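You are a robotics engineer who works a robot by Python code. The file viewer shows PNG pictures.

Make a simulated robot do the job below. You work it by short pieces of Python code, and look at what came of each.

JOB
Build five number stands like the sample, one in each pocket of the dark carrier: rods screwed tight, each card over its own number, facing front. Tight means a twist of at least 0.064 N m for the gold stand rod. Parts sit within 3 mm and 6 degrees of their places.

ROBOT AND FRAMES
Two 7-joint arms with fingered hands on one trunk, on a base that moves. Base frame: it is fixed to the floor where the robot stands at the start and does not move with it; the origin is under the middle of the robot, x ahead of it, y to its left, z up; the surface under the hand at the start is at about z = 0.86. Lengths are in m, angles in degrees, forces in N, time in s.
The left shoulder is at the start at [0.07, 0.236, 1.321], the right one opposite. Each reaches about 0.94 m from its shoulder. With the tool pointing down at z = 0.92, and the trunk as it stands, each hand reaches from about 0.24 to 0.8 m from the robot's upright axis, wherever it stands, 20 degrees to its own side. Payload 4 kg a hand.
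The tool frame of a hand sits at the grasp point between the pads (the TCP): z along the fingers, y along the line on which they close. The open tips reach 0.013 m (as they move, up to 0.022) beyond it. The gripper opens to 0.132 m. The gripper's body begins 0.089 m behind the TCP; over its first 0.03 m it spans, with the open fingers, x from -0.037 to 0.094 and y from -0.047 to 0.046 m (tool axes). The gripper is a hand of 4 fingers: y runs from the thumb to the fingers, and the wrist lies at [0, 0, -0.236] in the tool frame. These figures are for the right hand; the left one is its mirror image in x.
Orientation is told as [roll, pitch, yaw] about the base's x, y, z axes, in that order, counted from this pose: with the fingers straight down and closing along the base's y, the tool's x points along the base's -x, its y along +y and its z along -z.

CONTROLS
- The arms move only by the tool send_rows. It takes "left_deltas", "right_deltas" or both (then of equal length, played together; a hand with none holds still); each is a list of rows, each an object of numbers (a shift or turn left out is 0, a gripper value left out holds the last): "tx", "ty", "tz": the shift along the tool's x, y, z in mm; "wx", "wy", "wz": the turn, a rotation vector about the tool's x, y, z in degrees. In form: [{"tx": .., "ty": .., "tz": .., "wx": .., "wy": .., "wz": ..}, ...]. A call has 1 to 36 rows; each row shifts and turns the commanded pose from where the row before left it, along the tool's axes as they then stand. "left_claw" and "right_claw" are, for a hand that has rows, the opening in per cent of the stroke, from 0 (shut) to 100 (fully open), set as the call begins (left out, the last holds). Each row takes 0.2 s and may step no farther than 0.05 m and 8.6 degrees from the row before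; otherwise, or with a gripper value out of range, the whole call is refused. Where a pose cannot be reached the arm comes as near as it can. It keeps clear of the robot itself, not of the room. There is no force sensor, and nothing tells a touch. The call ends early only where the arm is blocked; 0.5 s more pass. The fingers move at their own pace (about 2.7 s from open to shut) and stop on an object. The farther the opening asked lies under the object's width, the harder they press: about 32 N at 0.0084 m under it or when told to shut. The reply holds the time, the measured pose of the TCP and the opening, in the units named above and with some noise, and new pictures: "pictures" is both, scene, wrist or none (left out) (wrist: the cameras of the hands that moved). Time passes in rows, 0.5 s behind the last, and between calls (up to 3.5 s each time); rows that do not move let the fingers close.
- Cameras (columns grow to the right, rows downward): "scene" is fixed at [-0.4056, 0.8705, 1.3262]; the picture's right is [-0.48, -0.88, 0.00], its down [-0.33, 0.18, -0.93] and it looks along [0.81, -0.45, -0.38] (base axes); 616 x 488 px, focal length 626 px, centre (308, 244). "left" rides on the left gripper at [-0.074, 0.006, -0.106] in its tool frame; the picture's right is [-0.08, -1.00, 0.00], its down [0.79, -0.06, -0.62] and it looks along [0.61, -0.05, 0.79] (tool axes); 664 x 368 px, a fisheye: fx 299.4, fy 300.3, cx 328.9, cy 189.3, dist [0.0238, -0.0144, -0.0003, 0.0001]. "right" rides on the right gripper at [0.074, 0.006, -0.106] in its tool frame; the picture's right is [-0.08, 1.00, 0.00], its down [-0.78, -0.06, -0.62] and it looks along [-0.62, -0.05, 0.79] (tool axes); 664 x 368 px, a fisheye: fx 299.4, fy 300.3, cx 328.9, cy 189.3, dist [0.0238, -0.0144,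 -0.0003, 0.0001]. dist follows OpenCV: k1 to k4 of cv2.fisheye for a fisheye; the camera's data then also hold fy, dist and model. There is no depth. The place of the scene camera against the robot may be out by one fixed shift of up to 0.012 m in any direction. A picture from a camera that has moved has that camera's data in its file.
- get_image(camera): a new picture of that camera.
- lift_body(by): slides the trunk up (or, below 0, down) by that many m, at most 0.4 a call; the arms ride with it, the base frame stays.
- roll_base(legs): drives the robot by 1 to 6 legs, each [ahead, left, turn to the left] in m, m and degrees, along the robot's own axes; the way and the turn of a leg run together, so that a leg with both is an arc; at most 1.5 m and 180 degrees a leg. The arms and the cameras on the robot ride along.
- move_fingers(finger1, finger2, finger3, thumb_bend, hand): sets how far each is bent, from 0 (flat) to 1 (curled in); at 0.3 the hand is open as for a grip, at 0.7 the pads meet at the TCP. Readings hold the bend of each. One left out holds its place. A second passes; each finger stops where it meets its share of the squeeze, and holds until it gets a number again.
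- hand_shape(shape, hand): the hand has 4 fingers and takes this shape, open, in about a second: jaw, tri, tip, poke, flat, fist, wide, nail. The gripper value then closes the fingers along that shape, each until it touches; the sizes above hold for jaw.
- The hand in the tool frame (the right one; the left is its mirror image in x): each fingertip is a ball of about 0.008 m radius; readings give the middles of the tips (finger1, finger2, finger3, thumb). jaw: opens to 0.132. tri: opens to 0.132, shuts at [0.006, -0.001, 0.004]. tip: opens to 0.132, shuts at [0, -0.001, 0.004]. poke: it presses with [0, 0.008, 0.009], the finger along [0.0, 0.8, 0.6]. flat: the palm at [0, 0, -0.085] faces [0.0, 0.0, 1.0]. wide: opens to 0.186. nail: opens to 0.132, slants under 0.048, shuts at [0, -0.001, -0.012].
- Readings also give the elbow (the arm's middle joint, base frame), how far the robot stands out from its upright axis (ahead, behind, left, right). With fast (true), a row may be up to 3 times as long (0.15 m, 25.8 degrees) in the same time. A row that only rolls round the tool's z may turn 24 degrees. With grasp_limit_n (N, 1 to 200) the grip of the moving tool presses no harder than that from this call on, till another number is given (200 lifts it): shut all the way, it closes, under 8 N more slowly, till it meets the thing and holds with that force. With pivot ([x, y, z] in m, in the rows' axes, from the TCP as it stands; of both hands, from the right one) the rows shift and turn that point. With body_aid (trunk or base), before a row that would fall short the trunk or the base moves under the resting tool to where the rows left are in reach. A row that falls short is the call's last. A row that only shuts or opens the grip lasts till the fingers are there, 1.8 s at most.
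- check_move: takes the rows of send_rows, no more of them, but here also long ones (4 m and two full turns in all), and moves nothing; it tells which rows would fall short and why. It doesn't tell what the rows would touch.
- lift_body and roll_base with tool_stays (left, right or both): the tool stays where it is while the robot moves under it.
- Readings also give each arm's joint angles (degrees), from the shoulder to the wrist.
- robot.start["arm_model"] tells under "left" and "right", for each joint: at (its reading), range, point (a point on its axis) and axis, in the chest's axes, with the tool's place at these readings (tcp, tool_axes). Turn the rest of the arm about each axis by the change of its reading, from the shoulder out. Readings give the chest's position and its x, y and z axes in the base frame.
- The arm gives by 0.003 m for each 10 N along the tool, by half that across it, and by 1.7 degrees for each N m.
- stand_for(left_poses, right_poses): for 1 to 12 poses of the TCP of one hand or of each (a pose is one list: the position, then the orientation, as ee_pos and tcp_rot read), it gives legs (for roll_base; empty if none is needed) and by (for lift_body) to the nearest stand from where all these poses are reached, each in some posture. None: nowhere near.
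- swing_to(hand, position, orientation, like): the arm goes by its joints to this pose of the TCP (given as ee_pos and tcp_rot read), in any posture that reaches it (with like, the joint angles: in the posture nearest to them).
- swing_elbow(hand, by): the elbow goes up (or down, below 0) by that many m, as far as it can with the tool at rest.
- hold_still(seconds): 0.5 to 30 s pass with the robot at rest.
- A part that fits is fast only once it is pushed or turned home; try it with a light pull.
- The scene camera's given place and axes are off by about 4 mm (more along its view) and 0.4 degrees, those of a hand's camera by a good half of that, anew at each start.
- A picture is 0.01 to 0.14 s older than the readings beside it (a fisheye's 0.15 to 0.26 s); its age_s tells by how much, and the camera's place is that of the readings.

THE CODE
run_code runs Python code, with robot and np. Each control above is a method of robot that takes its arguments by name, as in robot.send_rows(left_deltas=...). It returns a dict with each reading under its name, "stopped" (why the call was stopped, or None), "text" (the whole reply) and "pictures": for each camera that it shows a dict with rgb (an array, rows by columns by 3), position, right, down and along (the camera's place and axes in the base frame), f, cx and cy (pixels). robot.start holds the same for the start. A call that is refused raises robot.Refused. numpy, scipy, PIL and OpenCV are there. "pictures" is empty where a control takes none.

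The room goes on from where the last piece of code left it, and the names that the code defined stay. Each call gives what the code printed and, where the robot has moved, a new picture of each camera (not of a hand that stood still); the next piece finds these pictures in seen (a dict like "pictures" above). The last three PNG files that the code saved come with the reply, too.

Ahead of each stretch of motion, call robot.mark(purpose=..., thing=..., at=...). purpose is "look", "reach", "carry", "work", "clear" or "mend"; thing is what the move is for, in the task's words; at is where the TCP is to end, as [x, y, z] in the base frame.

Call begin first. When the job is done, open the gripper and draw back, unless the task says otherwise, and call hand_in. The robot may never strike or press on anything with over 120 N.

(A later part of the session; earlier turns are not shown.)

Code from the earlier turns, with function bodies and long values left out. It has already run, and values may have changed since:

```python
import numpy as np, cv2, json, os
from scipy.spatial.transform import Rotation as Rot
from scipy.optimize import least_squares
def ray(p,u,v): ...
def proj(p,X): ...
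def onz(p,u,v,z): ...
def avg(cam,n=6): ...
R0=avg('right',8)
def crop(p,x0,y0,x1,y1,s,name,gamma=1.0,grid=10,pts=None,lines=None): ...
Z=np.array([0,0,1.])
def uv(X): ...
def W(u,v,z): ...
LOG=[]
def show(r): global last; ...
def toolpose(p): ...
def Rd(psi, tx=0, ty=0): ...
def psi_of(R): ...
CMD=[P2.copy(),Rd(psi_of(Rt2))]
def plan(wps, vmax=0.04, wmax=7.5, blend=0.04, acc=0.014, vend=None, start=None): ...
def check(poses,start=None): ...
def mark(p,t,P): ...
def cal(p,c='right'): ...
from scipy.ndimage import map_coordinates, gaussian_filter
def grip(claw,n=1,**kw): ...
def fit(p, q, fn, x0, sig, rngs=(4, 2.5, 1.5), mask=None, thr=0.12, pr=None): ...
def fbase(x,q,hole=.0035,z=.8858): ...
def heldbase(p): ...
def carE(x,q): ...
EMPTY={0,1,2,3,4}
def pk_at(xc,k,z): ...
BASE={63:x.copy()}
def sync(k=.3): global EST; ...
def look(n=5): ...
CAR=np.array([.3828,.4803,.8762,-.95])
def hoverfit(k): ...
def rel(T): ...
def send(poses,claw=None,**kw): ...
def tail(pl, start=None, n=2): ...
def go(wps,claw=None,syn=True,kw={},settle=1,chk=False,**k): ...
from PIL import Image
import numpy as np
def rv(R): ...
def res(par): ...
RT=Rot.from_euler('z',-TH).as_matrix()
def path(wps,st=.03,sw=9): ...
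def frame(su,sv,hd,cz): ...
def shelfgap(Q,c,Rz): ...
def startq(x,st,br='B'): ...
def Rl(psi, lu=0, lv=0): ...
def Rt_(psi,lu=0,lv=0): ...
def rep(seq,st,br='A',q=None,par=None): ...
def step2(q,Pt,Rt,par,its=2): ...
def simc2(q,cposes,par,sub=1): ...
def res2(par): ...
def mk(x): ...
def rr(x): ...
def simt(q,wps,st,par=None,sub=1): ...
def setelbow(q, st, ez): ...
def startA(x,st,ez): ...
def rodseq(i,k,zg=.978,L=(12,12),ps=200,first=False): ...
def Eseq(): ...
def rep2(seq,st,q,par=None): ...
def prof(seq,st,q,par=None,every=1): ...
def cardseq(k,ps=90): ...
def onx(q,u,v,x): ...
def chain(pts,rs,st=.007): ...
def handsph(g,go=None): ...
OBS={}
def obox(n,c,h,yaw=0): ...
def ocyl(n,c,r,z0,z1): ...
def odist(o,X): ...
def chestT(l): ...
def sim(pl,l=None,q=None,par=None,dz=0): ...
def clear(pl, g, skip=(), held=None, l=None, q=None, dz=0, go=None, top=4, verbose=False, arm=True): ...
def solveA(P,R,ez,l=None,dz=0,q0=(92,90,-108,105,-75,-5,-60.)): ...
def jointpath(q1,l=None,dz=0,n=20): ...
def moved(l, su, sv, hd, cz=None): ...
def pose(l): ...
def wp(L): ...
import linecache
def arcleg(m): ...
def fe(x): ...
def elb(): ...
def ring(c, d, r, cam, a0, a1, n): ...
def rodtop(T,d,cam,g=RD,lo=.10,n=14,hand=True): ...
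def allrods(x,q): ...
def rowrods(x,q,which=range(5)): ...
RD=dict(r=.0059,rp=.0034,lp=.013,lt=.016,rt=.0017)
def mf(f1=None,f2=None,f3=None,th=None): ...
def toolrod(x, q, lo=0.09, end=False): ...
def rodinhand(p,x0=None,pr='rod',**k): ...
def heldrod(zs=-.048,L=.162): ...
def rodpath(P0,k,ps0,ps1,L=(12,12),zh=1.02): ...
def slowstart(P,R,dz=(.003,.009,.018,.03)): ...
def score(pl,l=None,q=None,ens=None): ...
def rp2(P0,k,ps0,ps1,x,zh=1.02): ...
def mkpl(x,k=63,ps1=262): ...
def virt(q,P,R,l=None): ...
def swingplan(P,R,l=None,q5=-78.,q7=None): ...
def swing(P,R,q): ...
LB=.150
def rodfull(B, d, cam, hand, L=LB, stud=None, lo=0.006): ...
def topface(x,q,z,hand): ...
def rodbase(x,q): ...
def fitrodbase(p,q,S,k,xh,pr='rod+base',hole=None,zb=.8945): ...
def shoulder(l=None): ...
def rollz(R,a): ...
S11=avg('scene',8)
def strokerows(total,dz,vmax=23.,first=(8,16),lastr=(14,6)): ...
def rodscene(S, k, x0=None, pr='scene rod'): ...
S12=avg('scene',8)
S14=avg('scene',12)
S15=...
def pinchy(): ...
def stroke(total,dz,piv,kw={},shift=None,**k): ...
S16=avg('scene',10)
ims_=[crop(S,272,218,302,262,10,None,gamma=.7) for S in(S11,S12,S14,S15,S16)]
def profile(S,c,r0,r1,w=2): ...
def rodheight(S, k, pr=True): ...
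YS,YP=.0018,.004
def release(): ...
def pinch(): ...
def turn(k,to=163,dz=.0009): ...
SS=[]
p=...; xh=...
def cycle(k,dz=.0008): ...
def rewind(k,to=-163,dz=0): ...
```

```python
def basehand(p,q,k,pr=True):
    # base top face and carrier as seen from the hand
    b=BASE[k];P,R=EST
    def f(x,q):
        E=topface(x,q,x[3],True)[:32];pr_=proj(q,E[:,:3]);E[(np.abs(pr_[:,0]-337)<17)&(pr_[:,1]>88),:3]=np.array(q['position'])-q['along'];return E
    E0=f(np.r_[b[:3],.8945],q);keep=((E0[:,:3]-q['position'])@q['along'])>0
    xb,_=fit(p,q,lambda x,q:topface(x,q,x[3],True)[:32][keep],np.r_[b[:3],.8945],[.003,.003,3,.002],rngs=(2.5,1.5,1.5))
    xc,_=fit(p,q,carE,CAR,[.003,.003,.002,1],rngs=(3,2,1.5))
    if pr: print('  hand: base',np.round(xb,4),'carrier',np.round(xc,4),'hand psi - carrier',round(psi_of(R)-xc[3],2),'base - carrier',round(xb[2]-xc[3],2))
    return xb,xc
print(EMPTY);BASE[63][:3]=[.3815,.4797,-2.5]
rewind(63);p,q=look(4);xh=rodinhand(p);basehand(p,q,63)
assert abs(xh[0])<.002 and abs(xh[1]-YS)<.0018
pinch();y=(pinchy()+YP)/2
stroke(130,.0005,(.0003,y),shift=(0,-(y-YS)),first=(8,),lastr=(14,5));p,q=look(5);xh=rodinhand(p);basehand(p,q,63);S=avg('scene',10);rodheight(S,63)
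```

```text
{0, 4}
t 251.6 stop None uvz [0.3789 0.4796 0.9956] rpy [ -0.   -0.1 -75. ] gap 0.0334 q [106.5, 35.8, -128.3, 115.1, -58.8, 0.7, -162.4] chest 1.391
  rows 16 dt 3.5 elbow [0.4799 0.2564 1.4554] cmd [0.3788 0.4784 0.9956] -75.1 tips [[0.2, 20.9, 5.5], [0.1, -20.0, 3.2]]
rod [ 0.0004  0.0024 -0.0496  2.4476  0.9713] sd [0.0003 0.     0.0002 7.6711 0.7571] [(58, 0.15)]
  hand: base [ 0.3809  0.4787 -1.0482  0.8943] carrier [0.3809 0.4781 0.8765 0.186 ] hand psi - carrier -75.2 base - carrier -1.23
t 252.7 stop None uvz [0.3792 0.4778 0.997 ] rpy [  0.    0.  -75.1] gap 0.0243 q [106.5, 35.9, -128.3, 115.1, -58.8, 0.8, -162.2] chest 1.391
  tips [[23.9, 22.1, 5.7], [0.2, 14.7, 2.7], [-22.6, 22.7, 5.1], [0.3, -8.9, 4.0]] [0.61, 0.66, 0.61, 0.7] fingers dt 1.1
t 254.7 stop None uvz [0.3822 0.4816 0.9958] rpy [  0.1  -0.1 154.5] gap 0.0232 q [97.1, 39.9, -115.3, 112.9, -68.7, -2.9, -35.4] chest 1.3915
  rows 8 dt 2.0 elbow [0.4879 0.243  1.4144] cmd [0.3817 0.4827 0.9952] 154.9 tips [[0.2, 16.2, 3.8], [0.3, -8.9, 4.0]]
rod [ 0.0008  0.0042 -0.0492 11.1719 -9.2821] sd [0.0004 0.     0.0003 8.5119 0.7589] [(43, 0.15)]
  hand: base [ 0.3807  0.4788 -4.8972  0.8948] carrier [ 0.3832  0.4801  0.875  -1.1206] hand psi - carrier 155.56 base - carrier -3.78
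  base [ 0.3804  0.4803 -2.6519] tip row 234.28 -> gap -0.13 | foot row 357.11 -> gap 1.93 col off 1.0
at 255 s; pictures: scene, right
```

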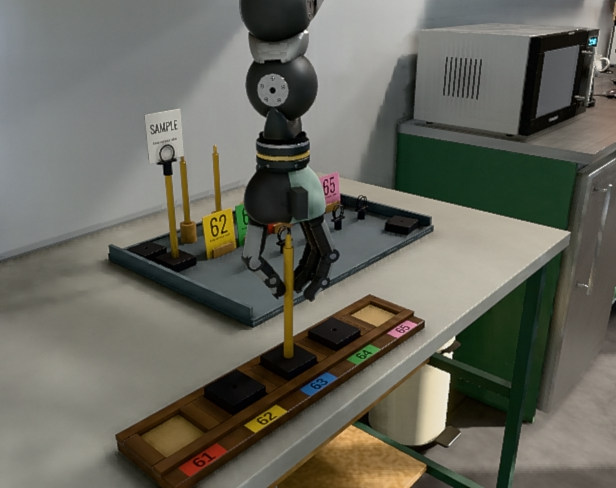

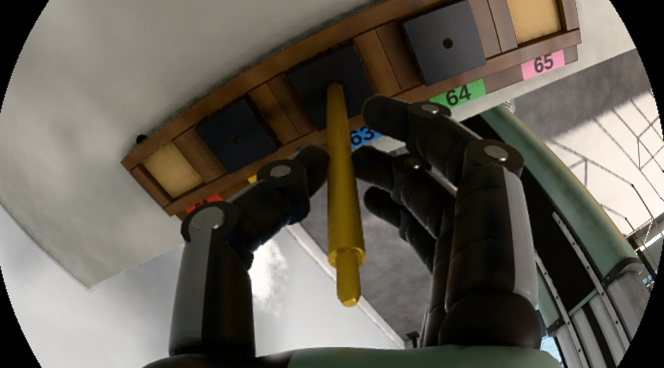

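```python
def carscene(S):
    qs=cal(S,'scene');xc,_=fit(S,qs,carE,CAR,[.003,.003,.0005,1],rngs=(3,2,1.5));print('  scene carrier',np.round(xc,4));return xc
carscene(S14);carscene(S)
stroke(100,.0004,(.0003,y),first=(8,),lastr=(14,5));p,q=look(5);xh=rodinhand(p);Sb=avg('scene',12);rodheight(Sb,63);carscene(Sb)
a=crop(S14,250,320,325,380,8,None,gamma=.6);b=crop(Sb,250,320,325,380,8,None,gamma=.6);Image.fromarray(np.hstack([a,b])).save('cmp.png')
```

```text
scene carrier [ 0.3809  0.4809  0.8774 -0.8754]
  scene carrier [ 0.3809  0.4808  0.8774 -0.8739]
t 256.5 stop None uvz [0.3835 0.4765 0.9942] rpy [ 0.4  0.  54.7] gap 0.0244 q [93.5, 42.0, -110.5, 113.0, -71.9, -4.4, 62.9] chest 1.3914
  rows 7 dt 1.8 elbow [0.4917 0.2328 1.3955] cmd [0.3836 0.4773 0.9949] 54.8 tips [[0.2, 5.7, 0.4], [0.3, -9.1, 4.0]]
rod [ 0.0075  0.0011 -0.0529 59.3893 -8.358 ] sd [ 0.0008  0.0001  0.0006 12.4234  1.5688] [(28, 0.23)]
code132:7: RuntimeWarning: invalid value encountered in scalar divide
  cs=int(round(c[0]));rows=np.arange(int(c[1])+3,int(c[1])+8);w=np.clip(ye[rows][:,cs-5:cs+6].mean(0)-60,0,None);cc=(w*np.arange(cs-5,cs+6)).sum()/w.sum()
  base [ 0.3827  0.478  -6.2665] tip row 239.06 -> gap -7.44 | foot row 354.6 -> gap 3.57 col off nan
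  scene carrier [ 0.3808  0.481   0.8775 -0.8753]
at 256 s; pictures: scene, right, cmp.png
```

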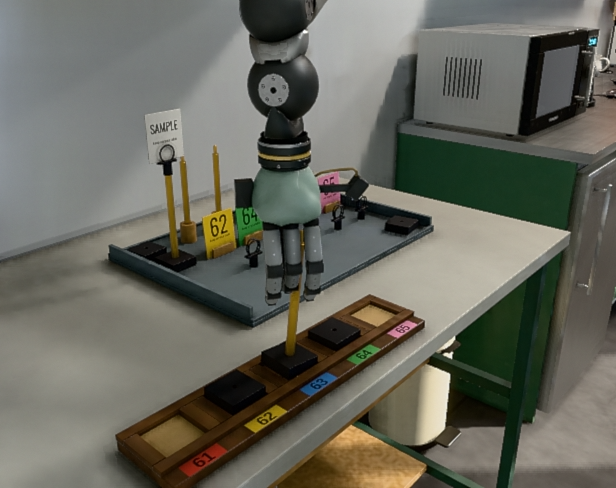

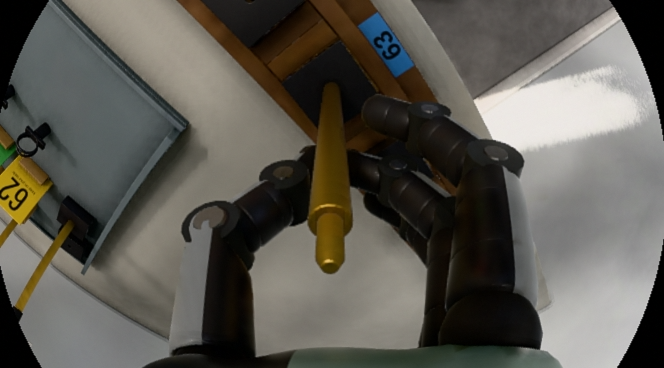

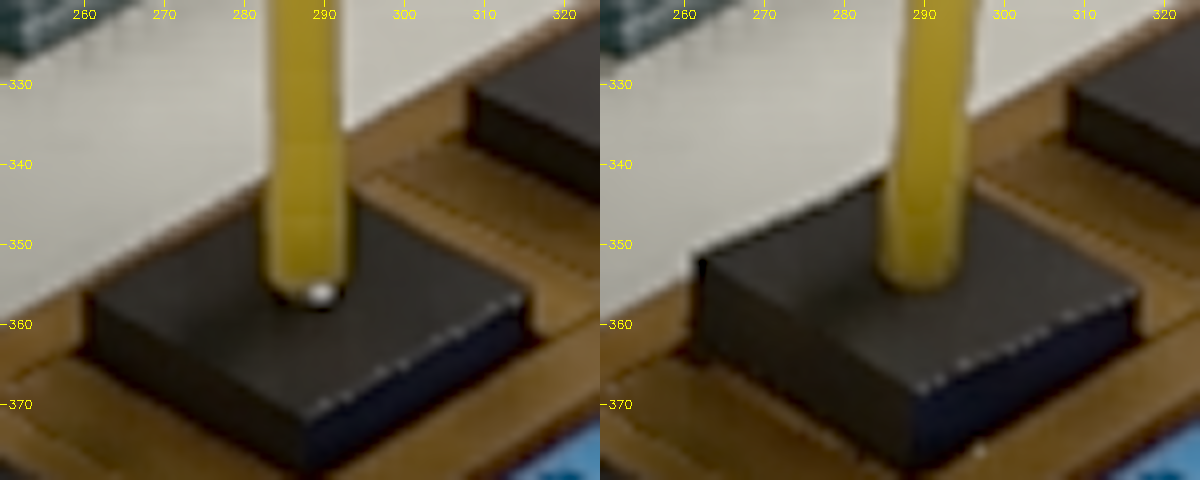

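```python
mark('mend','let the stand settle in its pocket',CMD[0])
r=mf(None,.61,None,.635)
p,q=look(5);xh=rodinhand(p);Sc=avg('scene',12);rodheight(Sc,63);carscene(Sc)
a=crop(S14,250,320,325,380,8,None,gamma=.6);b=crop(Sc,250,320,325,380,8,None,gamma=.6);Image.fromarray(np.hstack([a,b])).save('cmp.png')
crop(p,270,30,400,140,7,'h.png',gamma=.55)
```

```text
t 257.8 stop None uvz [0.3831 0.4765 0.9944] rpy [ 0.5  0.1 54.9] gap 0.0347 q [93.5, 42.0, -110.5, 113.0, -71.9, -4.4, 62.7] chest 1.3914
  tips [[23.9, 22.1, 5.7], [0.1, 20.7, 3.2], [-22.6, 22.7, 5.1], [0.2, -22.3, 3.5]] [0.61, 0.62, 0.61, 0.62] fingers dt 1.3
rod [ 0.0012  0.0016 -0.0497 16.4105 -8.404 ] sd [0.0003 0.     0.0003 7.7942 0.754 ] [(58, 0.2)]
  base [ 0.3802  0.4805 -1.7299] tip row 240.17 -> gap -7.41 | foot row 357.35 -> gap 1.78 col off nan
  scene carrier [ 0.3809  0.4809  0.8774 -0.8712]
at 258 s; pictures: scene, right, cmp.png, h.png
```

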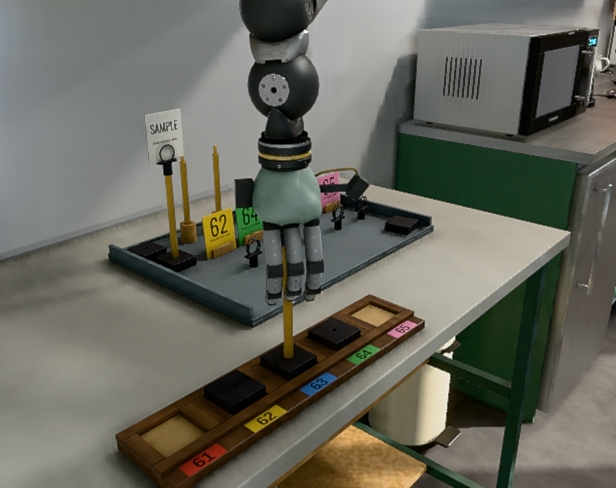

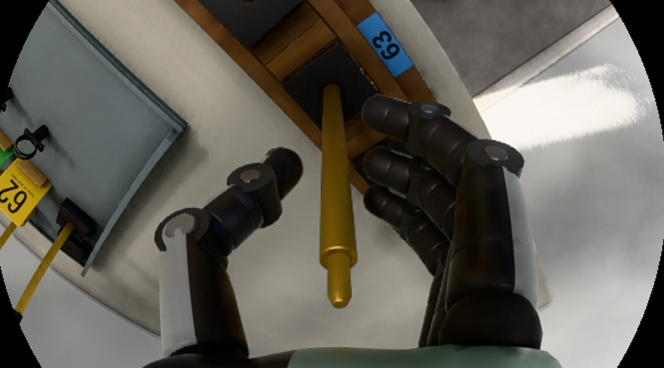

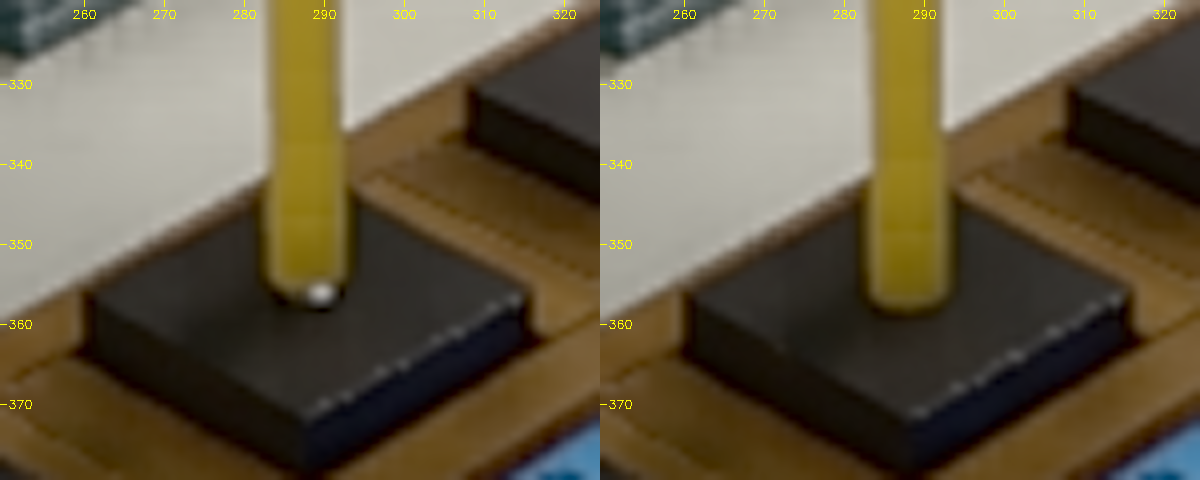

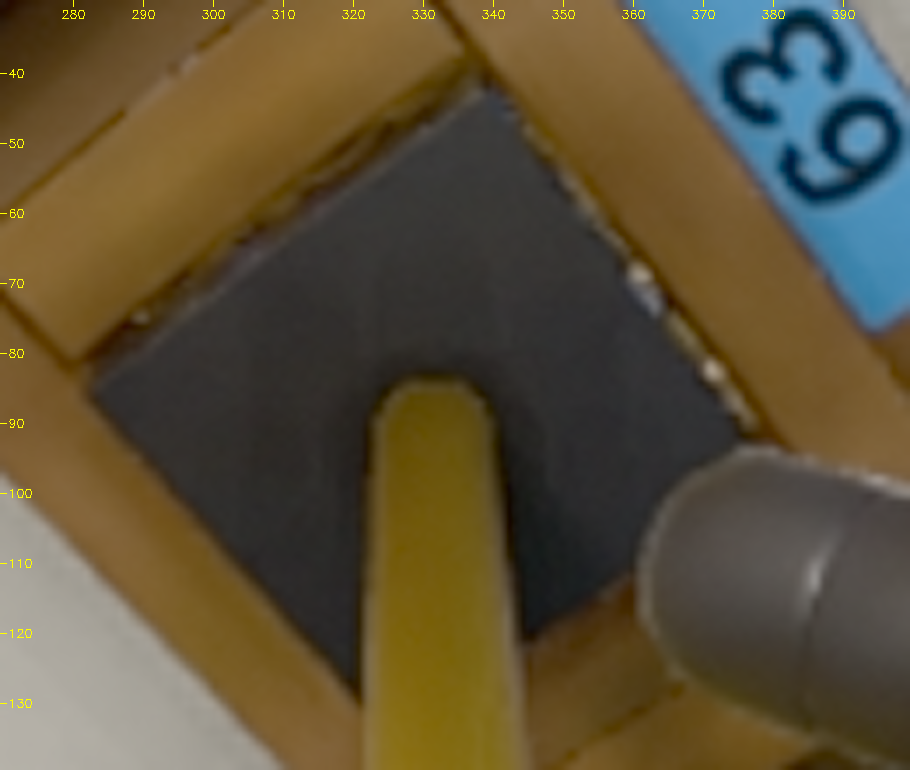

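```python
for i,l in enumerate(LOG):
    t=1000*np.array(l['right_fingertips'])
    if i>4 and (l['right_finger_gap']<.052) and i<64: print(i,l['clock'],l['right_shape'],l['right_finger_gap'],'f2-thumb',round(np.linalg.norm((t[1]-t[3])[:2]),1),'y',t[:,1].round(1),'z',t[[1,3],2].round(1))
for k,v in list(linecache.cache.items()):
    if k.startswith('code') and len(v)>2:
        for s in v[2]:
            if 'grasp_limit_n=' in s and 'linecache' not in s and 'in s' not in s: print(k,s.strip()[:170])
```

```text
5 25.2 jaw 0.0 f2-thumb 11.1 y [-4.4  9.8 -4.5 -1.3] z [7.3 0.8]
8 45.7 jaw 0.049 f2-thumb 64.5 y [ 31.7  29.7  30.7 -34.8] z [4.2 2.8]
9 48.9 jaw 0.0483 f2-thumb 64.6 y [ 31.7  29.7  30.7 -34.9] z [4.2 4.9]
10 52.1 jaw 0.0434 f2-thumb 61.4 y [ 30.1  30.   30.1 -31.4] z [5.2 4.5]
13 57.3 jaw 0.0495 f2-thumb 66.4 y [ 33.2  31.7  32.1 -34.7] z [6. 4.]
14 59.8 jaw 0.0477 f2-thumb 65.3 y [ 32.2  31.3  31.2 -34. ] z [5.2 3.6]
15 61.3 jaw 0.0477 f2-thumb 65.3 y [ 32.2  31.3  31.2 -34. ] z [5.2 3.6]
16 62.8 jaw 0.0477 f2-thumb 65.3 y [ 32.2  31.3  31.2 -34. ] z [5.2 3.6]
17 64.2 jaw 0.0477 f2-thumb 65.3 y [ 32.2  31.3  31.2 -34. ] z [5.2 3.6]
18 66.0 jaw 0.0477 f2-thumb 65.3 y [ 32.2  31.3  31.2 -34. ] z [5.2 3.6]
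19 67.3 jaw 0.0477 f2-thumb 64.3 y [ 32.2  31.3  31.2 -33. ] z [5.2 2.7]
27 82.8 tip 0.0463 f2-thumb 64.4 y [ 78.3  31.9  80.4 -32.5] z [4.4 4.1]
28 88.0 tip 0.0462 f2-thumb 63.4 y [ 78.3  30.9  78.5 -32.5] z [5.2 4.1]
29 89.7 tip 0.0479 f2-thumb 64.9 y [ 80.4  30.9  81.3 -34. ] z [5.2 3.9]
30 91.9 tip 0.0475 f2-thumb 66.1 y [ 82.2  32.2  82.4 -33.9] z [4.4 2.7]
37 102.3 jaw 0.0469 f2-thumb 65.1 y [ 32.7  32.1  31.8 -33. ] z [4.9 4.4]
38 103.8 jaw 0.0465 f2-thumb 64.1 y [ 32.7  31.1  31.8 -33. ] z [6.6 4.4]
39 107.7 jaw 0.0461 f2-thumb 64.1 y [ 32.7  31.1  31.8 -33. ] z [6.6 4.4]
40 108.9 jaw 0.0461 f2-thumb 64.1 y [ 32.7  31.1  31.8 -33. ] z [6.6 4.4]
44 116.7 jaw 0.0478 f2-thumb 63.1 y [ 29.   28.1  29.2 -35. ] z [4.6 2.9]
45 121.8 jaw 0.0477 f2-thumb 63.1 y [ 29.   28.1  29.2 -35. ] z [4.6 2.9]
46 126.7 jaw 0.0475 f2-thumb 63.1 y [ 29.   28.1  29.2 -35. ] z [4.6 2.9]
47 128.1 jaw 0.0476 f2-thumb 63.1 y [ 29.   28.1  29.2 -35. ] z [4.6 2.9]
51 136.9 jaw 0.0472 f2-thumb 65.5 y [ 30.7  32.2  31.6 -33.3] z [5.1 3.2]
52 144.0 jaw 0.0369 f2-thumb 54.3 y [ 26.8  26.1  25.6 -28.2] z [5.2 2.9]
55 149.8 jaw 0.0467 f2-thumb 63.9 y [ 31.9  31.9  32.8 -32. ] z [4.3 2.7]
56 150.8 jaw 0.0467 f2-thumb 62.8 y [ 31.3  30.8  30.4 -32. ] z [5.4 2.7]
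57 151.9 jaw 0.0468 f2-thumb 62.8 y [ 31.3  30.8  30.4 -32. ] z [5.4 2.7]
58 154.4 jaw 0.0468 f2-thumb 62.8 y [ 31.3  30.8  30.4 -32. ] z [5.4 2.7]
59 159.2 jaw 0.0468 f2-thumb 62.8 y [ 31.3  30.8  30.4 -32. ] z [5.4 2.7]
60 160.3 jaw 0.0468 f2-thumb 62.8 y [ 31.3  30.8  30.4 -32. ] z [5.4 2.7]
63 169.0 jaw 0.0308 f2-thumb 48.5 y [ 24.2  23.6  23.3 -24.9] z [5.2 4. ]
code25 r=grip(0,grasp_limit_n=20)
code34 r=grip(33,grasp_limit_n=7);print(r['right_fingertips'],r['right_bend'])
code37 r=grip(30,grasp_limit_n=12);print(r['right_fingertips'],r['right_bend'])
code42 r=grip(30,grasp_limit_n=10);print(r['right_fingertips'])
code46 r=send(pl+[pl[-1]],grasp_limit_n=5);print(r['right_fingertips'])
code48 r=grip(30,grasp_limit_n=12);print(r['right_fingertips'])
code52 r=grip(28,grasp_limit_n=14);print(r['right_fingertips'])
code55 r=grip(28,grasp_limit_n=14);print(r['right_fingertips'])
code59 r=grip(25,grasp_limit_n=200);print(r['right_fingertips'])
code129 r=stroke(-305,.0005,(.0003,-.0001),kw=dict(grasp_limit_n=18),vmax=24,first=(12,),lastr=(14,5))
at 258 s; pictures: none, as the robot has not moved
```

```python
def relrot(pa,pb,zplane=.876):
    # small motion of the hand between two pictures, from tracked features; returns turn about the tool's axes (deg) and shift (mm)
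    ga,gb=[cv2.cvtColor(np.clip(255*(p['frgb']/255)**.6,0,255).astype(np.uint8),cv2.COLOR_RGB2GRAY) for p in(pa,pb)]
    m=(~(cv2.dilate((pa['mask']|pb['mask']).astype(np.uint8),np.ones((21,21),np.uint8))>0)).astype(np.uint8);yy,xx=np.mgrid[:368,:664];m[np.hypot(xx-329,yy-189)>315]=0;m[60:330,305:375]=0
    a=cv2.goodFeaturesToTrack(ga,400,.01,6,mask=m);b,st,er=cv2.calcOpticalFlowPyrLK(ga,gb,a,None,winSize=(15,15),maxLevel=2,criteria=(3,50,.001));a,b=a[st[:,0]==1,0],b[st[:,0]==1,0]
    qa=cal(pa);o=np.array(qa['position']);X=[]
    for x in a:
        d=ray(qa,*x);t=(zplane-o[2])/d[2] if d[2]<-.05 else 3;Y=o+t*d
        if not(.295<uv(Y)[0]<1.04 and -.27<uv(Y)[1]<1.08): Y=o+d*min(3,(0.1-o[2])/min(d[2],-.05))
        X.append(Y)
    X=np.array(X);P,R=toolpose(pa)
    def f(x):
        dR=R@Rot.from_rotvec(np.radians(x[:3])).as_matrix()@R.T;Y=(X-P-R@x[3:]/1000)@dR+P
        return (proj(qa,Y)-b).ravel()
    s=least_squares(f,np.zeros(6),loss='cauchy',f_scale=.1);print('  hand turned',np.round(s.x[:3],3),'shifted',np.round(s.x[3:],2),'n',len(a),'res',round(float(np.median(np.abs(s.fun))),3));return s.x
mark('work','stand rod',CMD[0])
sync();Rv=Rd(psi_of(EST[1]));T=rel((EST[0]+EST[1]@[xh[0]-.0002,xh[1]-YS,0],Rv))
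send(tail(plan([T],vmax=.01,acc=.01),n=1));p,q=look(4);xh=rodinhand(p)
pinch();pa,qa=look(8);xa=rodinhand(pa);y=pinchy()
rows=[dict(wz=4,ty=round(-1000*(y-xh[1]),2),tz=.2),dict(wz=7,tz=.2),dict(wz=7),dict(wz=3),dict(wz=1)]
piv=np.array([.0003,y,0]);r=robot.send_rows(right_deltas=rows,pivot=[float(x) for x in piv]);CMD[0]=CMD[0]+CMD[1]@[0,-(y-xh[1]),.0004];Rn=rollz(CMD[1],22);CMD[0]=CMD[0]+CMD[1]@piv-Rn@piv;CMD[1]=Rn;show(r);print(r['right_fingertips'])
pb,qb=look(10);xb_=rodinhand(pb);Sb=avg('scene',10);rodheight(Sb,63)
release();pc,qc=look(10);xc_=rodinhand(pc);Sc=avg('scene',10);rodheight(Sc,63);relrot(pb,pc)
```

```text
t 258.3 stop None uvz [0.3833 0.4765 0.9949] rpy [-0.2 -0.1 54.8] gap 0.0347 q [93.5, 41.7, -110.6, 113.4, -72.2, -5.1, 63.5] chest 1.3914
  meas [0.3836 0.4774 0.9933] psi 54.79 meas-cmd mm [ 0.5  0.9 -1.3] deg(tool) [ 0.2  -0.2  -0.03]
  rows 2 dt 0.5
rod [ 0.0011  0.0016 -0.0495 15.1734 -8.5538] sd [0.0004 0.     0.0003 7.6735 0.7607] [(58, 0.21)]
t 259.6 stop None uvz [0.3832 0.4763 0.9937] rpy [-0.2 -0.1 54.8] gap 0.0241 q [93.5, 41.7, -110.6, 113.4, -72.3, -5.1, 63.5] chest 1.391
  tips [[23.9, 22.1, 5.7], [0.0, 15.3, 2.2], [-22.6, 22.7, 5.1], [0.1, -8.7, 3.7]] [0.61, 0.67, 0.61, 0.7] fingers dt 1.3
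rod [ 0.0008  0.002  -0.0494 -3.5229  2.6353] sd [0.0004 0.     0.0003 8.5812 0.8381] [(40, 0.19)]
t 261.0 stop None uvz [0.3838 0.4748 0.9943] rpy [-0.4 -0.3 33. ] gap 0.0227 q [94.5, 41.4, -112.8, 113.5, -70.8, -5.0, 85.5] chest 1.3945
[[0.0239, 0.0221, 0.0057], [-0.0006, 0.0158, 0.0028], [-0.0226, 0.0227, 0.0051], [0.0002, -0.0069, 0.0033]]
rod [-0.0024  0.0052 -0.0486 15.2897  3.0329] sd [ 0.0005  0.      0.0004 10.9211  0.826 ] [(34, 0.1)]
  base [ 0.3814  0.4803 -2.1378] tip row 239.87 -> gap -7.42 | foot row 357.12 -> gap 1.48 col off nan
t 261.9 stop None uvz [0.3841 0.4751 0.9939] rpy [-0.4 -0.4 32.8] gap 0.0324 q [94.5, 41.4, -112.7, 113.6, -70.8, -5.1, 85.6] chest 1.3944
  tips [[23.9, 22.1, 5.7], [0.1, 21.2, 5.4], [-22.6, 22.7, 5.1], [-0.3, -18.8, 3.1]] [0.61, 0.62, 0.61, 0.64] fingers dt 0.9
rod [ 0.0003  0.0047 -0.0504 22.5214  5.4187] sd [0.0004 0.     0.0003 8.2545 0.7003] [(52, 0.15)]
  base [ 0.3805  0.4807 -2.0476] tip row 240.15 -> gap -7.41 | foot row 357.32 -> gap 1.78 col off nan
  hand turned [-0.018 -0.299  0.265] shifted [ 0.17 -0.12  1.22] n 185 res 0.093
at 262 s; pictures: scene, right
```

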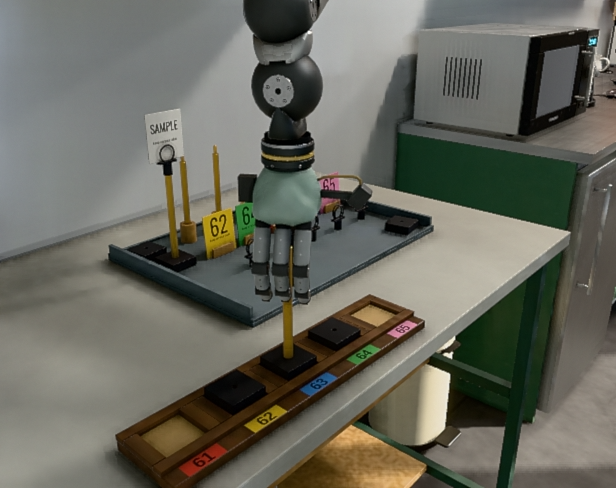

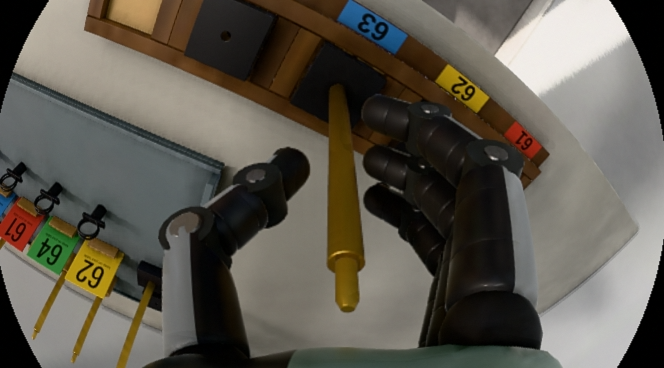

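```python
for n in('rod3','pin3'): OBS.pop(n)
def stand_obs(k): ocyl(f'R{k}',BASE[k],.006,.89,1.045);ocyl(f'P{k}',BASE[k],.0036,1.04,1.061)
BASE[63][:3]=[.3818,.4797,-2];stand_obs(63)
q0=cal(R0);crop(R0,320,0,460,100,9,'A0.png',gamma=.55)
crop(Sc,365,195,445,250,14,'A1.png',gamma=.6)
```

```text
at 262 s; pictures: A0.png, A1.png
```

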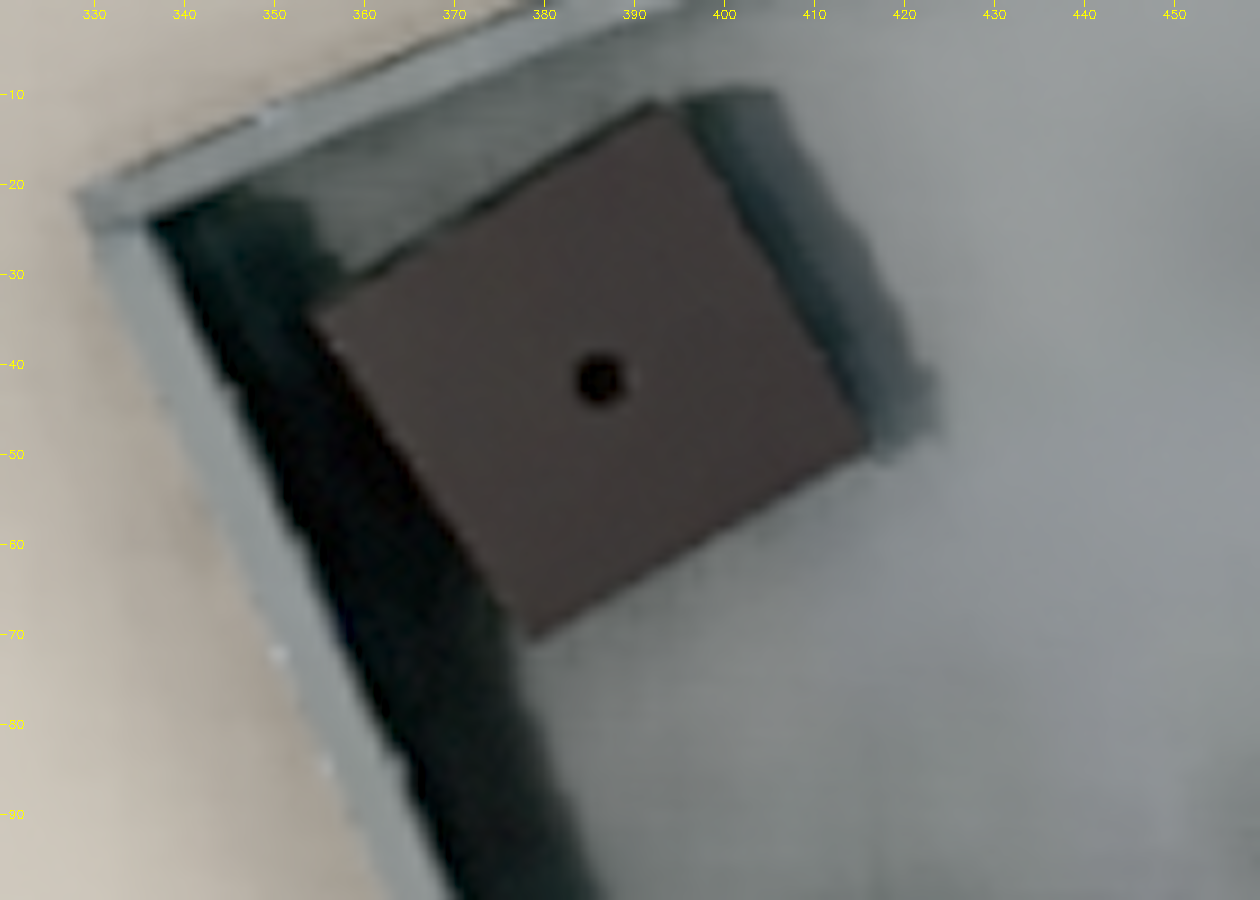

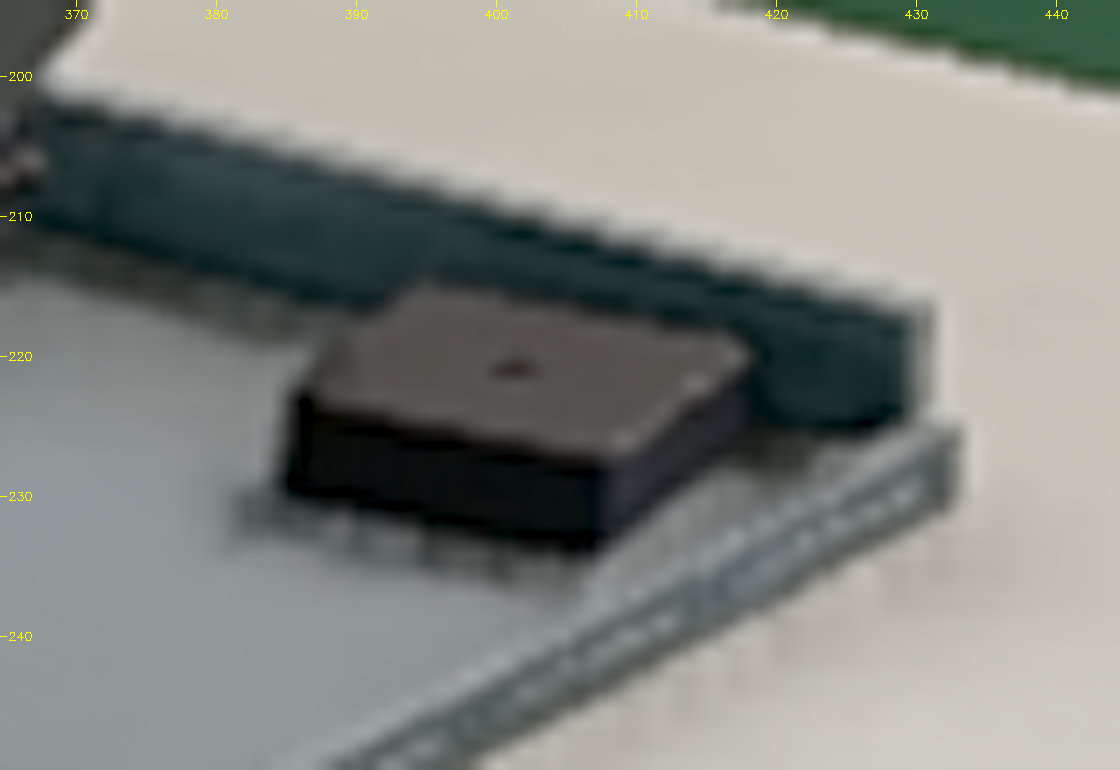

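```python
print('lip inner',[np.round(uv(onz(q0,*x,.876)),4) for x in[(337,24.5),(360,14),(394,1)]]);print('lip outer',[np.round(uv(onz(q0,*x,.876)),4) for x in[(340,16),(378,.5)]])
print('base corners',[np.round(uv(onz(q0,*x,.8855)),4) for x in[(353.5,34.5),(393,11.5),(416,48.5),(378.5,71)]]);print('wall inner',[np.round(uv(onz(q0,*x,.898)),4) for x in[(338,28),(354,63),(370,99)]])
obox('lip',(.5142,.162,.8695),(.003,.26,.0065),.8)
sync();P0=uv(CMD[0]);print(P0,psi_of(CMD[1]))
xm=-(RT@CMD[1])[:,0]
RA=Rd(-90+10.3,-.8)
wps=[(W(*(P0+.045*xm)),Rl(20)),(W(.475,.47,.99),Rl(0)),(W(.53,.25,.985),Rl(-35)),(W(.5615,-.0444,.955),RA),(W(.5615,-.0444,.915),RA)]
pl=tail(plan(wps,vmax=.042,acc=.012,blend=.04),n=2);print(len(pl))
Q=clear([tuple(CMD)]+pl,.062,skip=('trayfloor','table'),top=5);check(pl)
```

```text
lip inner [array([ 0.5233, -0.0897,  0.876 ]), array([ 0.5221, -0.0612,  0.876 ]), array([ 0.5216, -0.0199,  0.876 ])]
lip outer [array([ 0.5156, -0.0826,  0.876 ]), array([ 0.5149, -0.0366,  0.876 ])]
base corners [array([ 0.5399, -0.0773,  0.8855]), array([ 0.5313, -0.0268,  0.8855]), array([ 0.5807, -0.0164,  0.8855]), array([ 0.5908, -0.0669,  0.8855])]
wall inner [array([ 0.5247, -0.0896,  0.898 ]), array([ 0.5677, -0.0893,  0.898 ]), array([ 0.615 , -0.0884,  0.898 ])]
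[0.3839 0.4748 0.9941] 32.78936995532654
24
  model0: err 0 margin 12 (j5) elbow z 1.379..1.406 end [ 0.342 -0.128  1.396] [  79  109 -116   92  -53    2  110] dq 6
  model1: err 0 margin 12 (j5) elbow z 1.378..1.405 end [ 0.336 -0.132  1.385] [  86  110 -120   91  -56    0  109] dq 7
  gaps: P63 18 (palm at [0.384 0.475 0.994]); A 19 (thumb at [ 0.562 -0.044  0.915]); R63 20 (f2 at [0.384 0.475 0.994]); lip 25 (thumb at [ 0.562 -0.044  0.915]); traywallR 26 (f3 at [ 0.562 -0.044  0.915]); shelf 58 (arm at [0.481 0.443 0.989])
24 rows: every row is in reach
right fingertips at the last pose, as now bent (base frame): [[0.551, 0.179, 0.909], [0.562, 0.159, 0.909], [0.575, 0.14, 0.909], [0.527, 0.139, 0.91]]
at 262 s; pictures: scene
```

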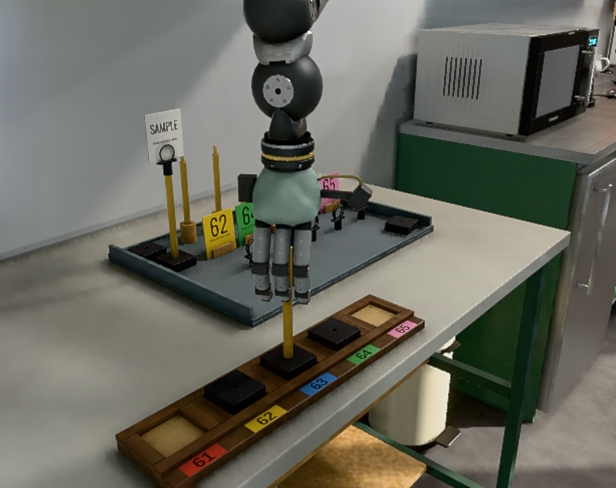

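```python
mark('reach','stand base',W(.574,-.042,.883))
r=send(pl,47,grasp_limit_n=200);print(elb(),r['right_fingertips'],r['right_shape'])
p,q=look(6);xA,sd=fit(p,q,fbase,[.5615,-.0444,10.3],[.003,.003,3],rngs=(6,3,1.5),pr='base')
crop(p,200,40,480,260,4,'a.png',.5,20,pts=np.vstack([proj(q,fbase(xA,q)[:,:3]),proj(q,np.array([W(.522,v_,.876) for v_ in np.linspace(-.085,.03,10)]))]))
```

```text
t 267.8 stop None uvz [ 0.5605 -0.0449  0.9137] rpy [  0.5   0.2 -79.5] gap 0.0607 q [95.0, 111.6, -123.5, 90.1, -60.6, -1.8, 105.9] chest 1.3906
  meas [ 0.5595 -0.0453  0.9132] psi -79.65 meas-cmd mm [-2.  -0.9 -1.8] deg(tool) [ 0.39  0.25 -0.05]
  rows 24 dt 5.9
[ 0.328  -0.1331  1.3648] [[0.0229, 0.0392, 0.0052], [-0.0003, 0.0383, 0.0057], [-0.023, 0.038, 0.0055], [-0.0001, -0.04, 0.0036]] jaw
base [ 0.5587 -0.0456 10.3744] sd [0.0001 0.0001 0.228 ] [(37, 0.3)]
at 268 s; pictures: scene, right, a.png
```

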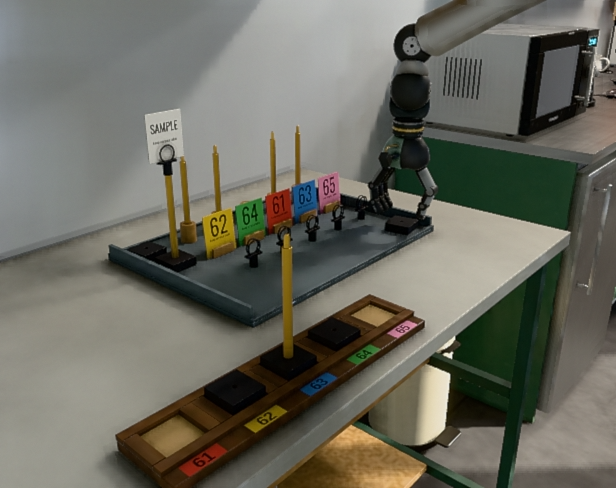

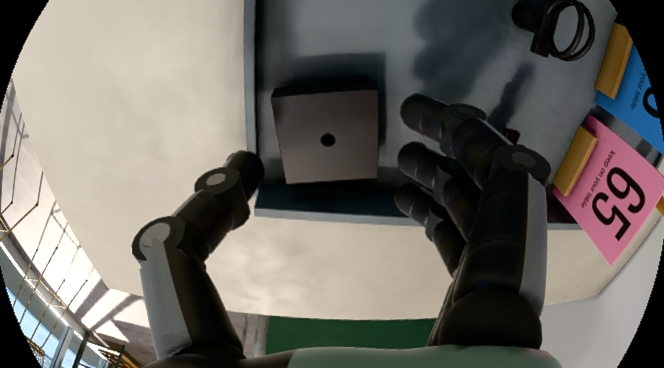

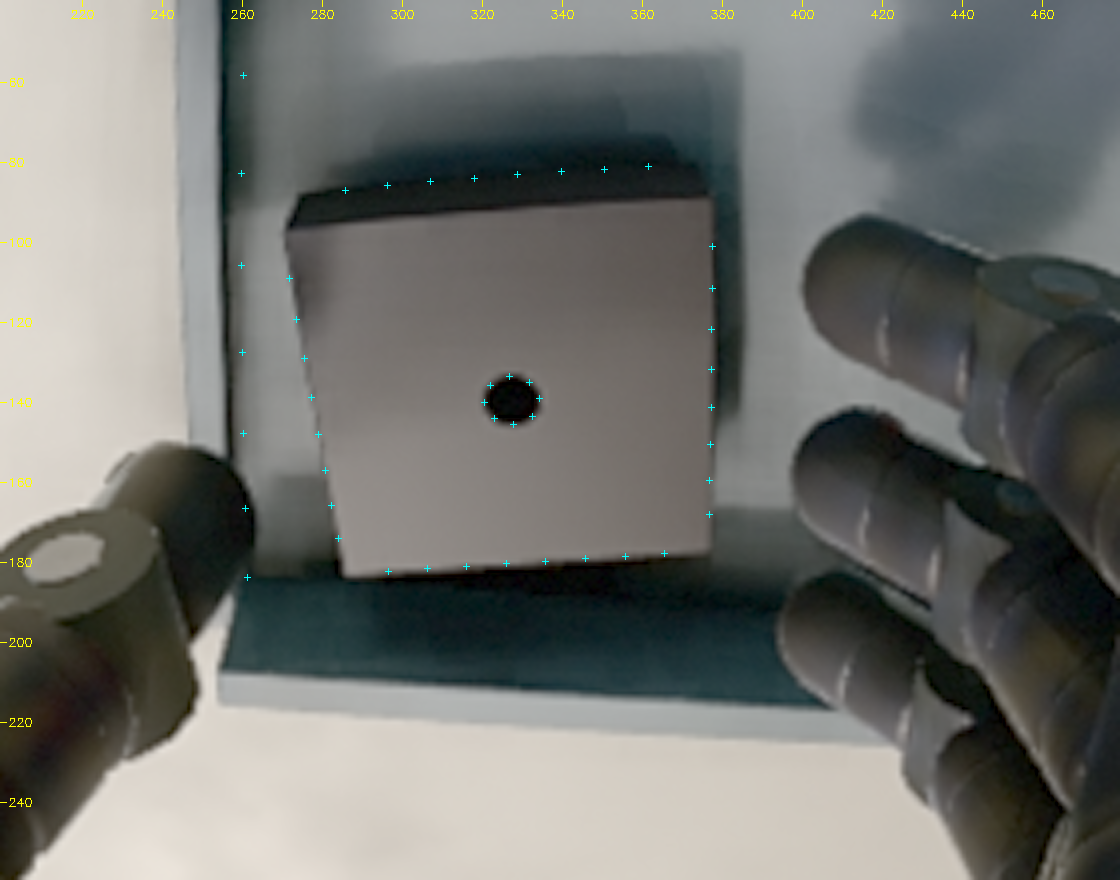

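```python
pA,qA_=p,q
Rg=Rd(-90+xA[2],-.8);c=W(xA[0],xA[1],0);yv=Rd(-90+xA[2])[:,1]
wps=[rel((c+.003*yv+[0,0,.893],Rg)),rel((c+.012*yv+[0,0,.8865],Rg)),rel((c+.015*yv+[0,0,.883],Rg))]
r=go(wps,vmax=.007,acc=.005,blend=.002,syn=False,settle=1)
p,q=look(4);x,sd=fit(p,q,fbase,[xA[0]+.0095,xA[1]+.0017,xA[2]],[.004,.004,4],rngs=(8,4,1.5),pr='base');print('in tool',np.round(1000*EST[1].T@(W(x[0],x[1],.8858)-EST[0]),1),'TCP',uv(EST[0]))
crop(p,200,60,480,260,3,'a.png',.5,20,pts=proj(q,fbase(x,q)[:,:3]))
```

```text
t 269.8 stop None uvz [ 0.575  -0.0415  0.8834] rpy [  0.7   0.  -79.5] gap 0.0618 q [91.7, 105.2, -129.5, 85.6, -51.6, 1.9, 108.6] chest 1.3902
  meas [ 0.5747 -0.0422  0.8828] psi -79.46 meas-cmd mm [ 0.2  0.2 -1.2] deg(tool) [ 0.28  0.   -0.25]
  rows 8 dt 2.0
base [ 0.5687 -0.0436 10.1098] sd [0.0001 0.0001 0.2133] [(32, 0.39)]
in tool [-0.6 -6.4 -2.8] TCP [ 0.5749 -0.0419  0.8831]
at 270 s; pictures: scene, right, a.png
```

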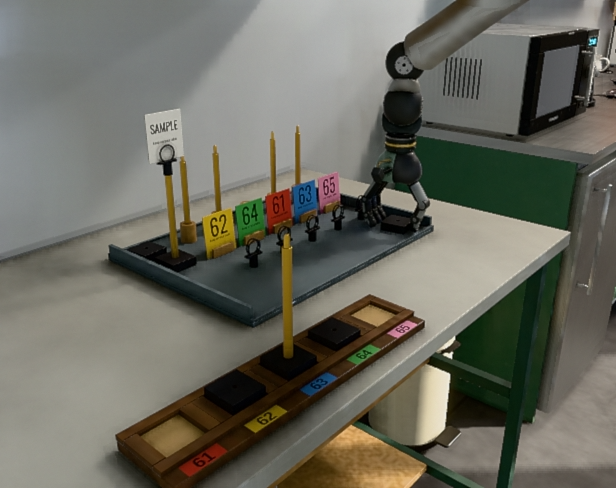

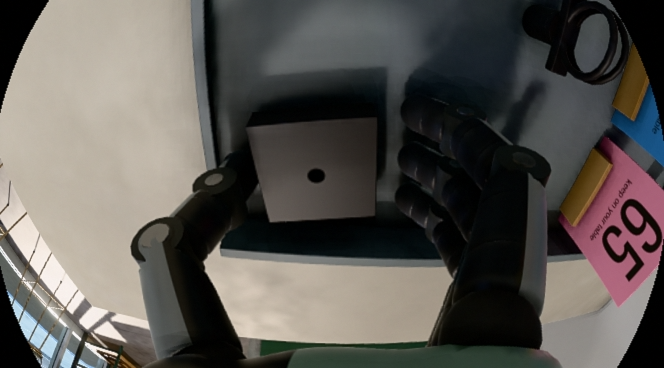

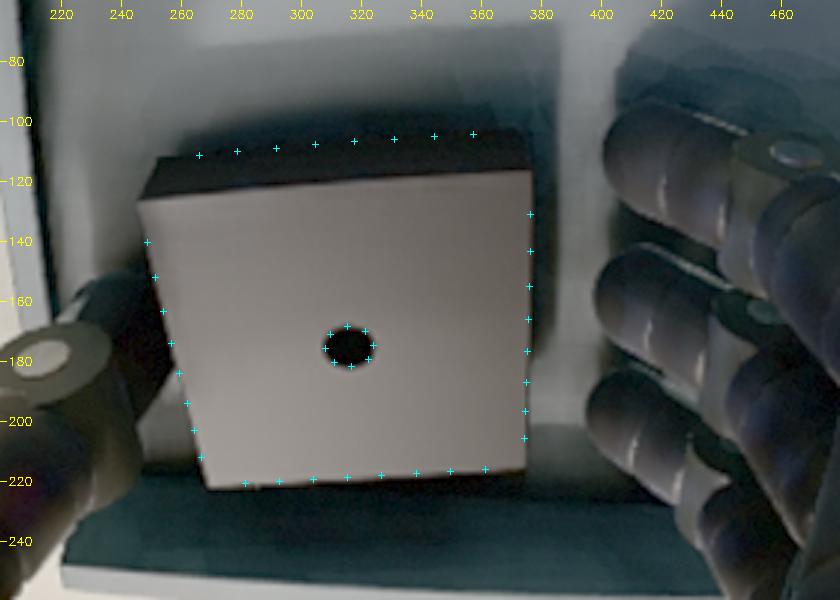

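```python
pA2,qA2=p,q
OBS.pop('A')
P0=CMD[0].copy();R0_=CMD[1].copy();Rend=Rd(-1,-.8);Pend=pk_at(CAR,65,.909)
a=[(P0+[0,0,d],R0_) for d in(.002,.006,.012,.019)]
pl=a+tail(plan([(P0+[0,0,.031],R0_),(Pend+W(.03,-.05,.004),Rd(-8,-.8)),(Pend,Rend)],vmax=.014,acc=.003,blend=.01,start=a[-1]),n=1)
hbS=np.array([[x_,y_,.006,.008] for x_ in(-.018,0,.018) for y_ in(-.018,0,.018)])
clear([tuple(CMD)]+pl[4:],.05,skip=('trayfloor','table'),held=hbS,top=4);check(pl)
r=grip(25,grasp_limit_n=200);r=show(robot.hold_still(seconds=1));print(r['right_fingertips'])
p,q=look(3);hb,pts=heldbase(p)
assert .045<r['right_finger_gap']<.05
mark('carry','stand base',pk_at(CAR,65,.893))
r=send(pl);print(elb())
hb,xc=hoverfit(65)
```

```text
model0: err 0 margin 17 (j4) elbow z 1.330..1.391 end [0.475 0.049 1.33 ] [  69   70 -104  126  -65  -25  101] dq 7
  model1: err 0 margin 17 (j4) elbow z 1.353..1.379 end [0.483 0.064 1.353] [  82   68 -120  127  -60  -24  102] dq 6
  gaps: lip 11 (thumb at [ 0.575 -0.042  0.884]); carrier 13 (HELD at [0.38  0.3   0.909]); clip5 15 (f3 at [ 0.575 -0.042  0.884]); traywallR 21 (HELD at [ 0.575 -0.042  0.884]); shelf 108 (arm at [0.38  0.3   0.909])
36 rows: every row is in reach
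right fingertips at the last pose, as now bent (base frame): [[0.221, 0.441, 0.904], [0.244, 0.448, 0.904], [0.265, 0.455, 0.904], [0.269, 0.373, 0.904]]
t 270.9 stop None uvz [ 0.5738 -0.0428  0.8834] rpy [  0.8  -0.1 -79.5] gap 0.0471 q [91.7, 105.3, -129.6, 85.6, -51.4, 1.9, 108.6] chest 1.3903
  meas [ 0.5743 -0.042   0.8825] psi -79.58 meas-cmd mm [-0.3  0.3 -1.3] deg(tool) [ 0.26  0.   -0.06]
  rows 1 dt 1.1
t 271.9 stop None uvz [ 0.5741 -0.0427  0.8834] rpy [  0.8  -0.1 -79.5] gap 0.0467 q [91.7, 105.3, -129.6, 85.6, -51.4, 1.9, 108.6] chest 1.3903
[[0.0226, 0.0309, 0.0049], [-0.0003, 0.0299, 0.0047], [-0.0233, 0.0305, 0.0057], [0.0003, -0.0329, 0.0029]]
held [ 0.0001 -0.0012 -0.0037  0.8167 -0.79    0.163 ] sd [0.0002 0.0001 0.0004 0.486  0.5136 0.2552] [(33, 0.25)]
t 279.9 stop None uvz [0.3836 0.2965 0.9095] rpy [ 1.  -0.2 -1.8] gap 0.0465 q [84.1, 69.4, -121.8, 127.2, -58.8, -23.8, 101.3] chest 1.392
t 280.8 stop None uvz [0.3795 0.3008 0.9087] rpy [ 1.  -0.2 -1.1] gap 0.0465 q [83.9, 68.4, -121.5, 127.3, -59.1, -23.8, 101.7] chest 1.392
  meas [0.3814 0.3006 0.9096] psi -1.15 meas-cmd mm [1.5 0.3 0.6] deg(tool) [-0.12 -0.23  0.15]
  rows 39 dt 8.9
[0.4845 0.0662 1.3608]
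held [ 0.0002 -0.001  -0.0036  0.6327 -0.6757 -0.1981] sd [0.0001 0.0001 0.0003 0.4696 0.4399 0.2527] [(34, 0.17)]
carrier [ 0.3822  0.4791  0.876  -0.8907] sd [0.0001 0.0001 0.0001 0.0449] [(41, 0.07)]
base top now [0.3802 0.2996 0.9127] pocket [0.3794 0.2991 0.8935]
at 281 s; pictures: scene, right, a.png
```

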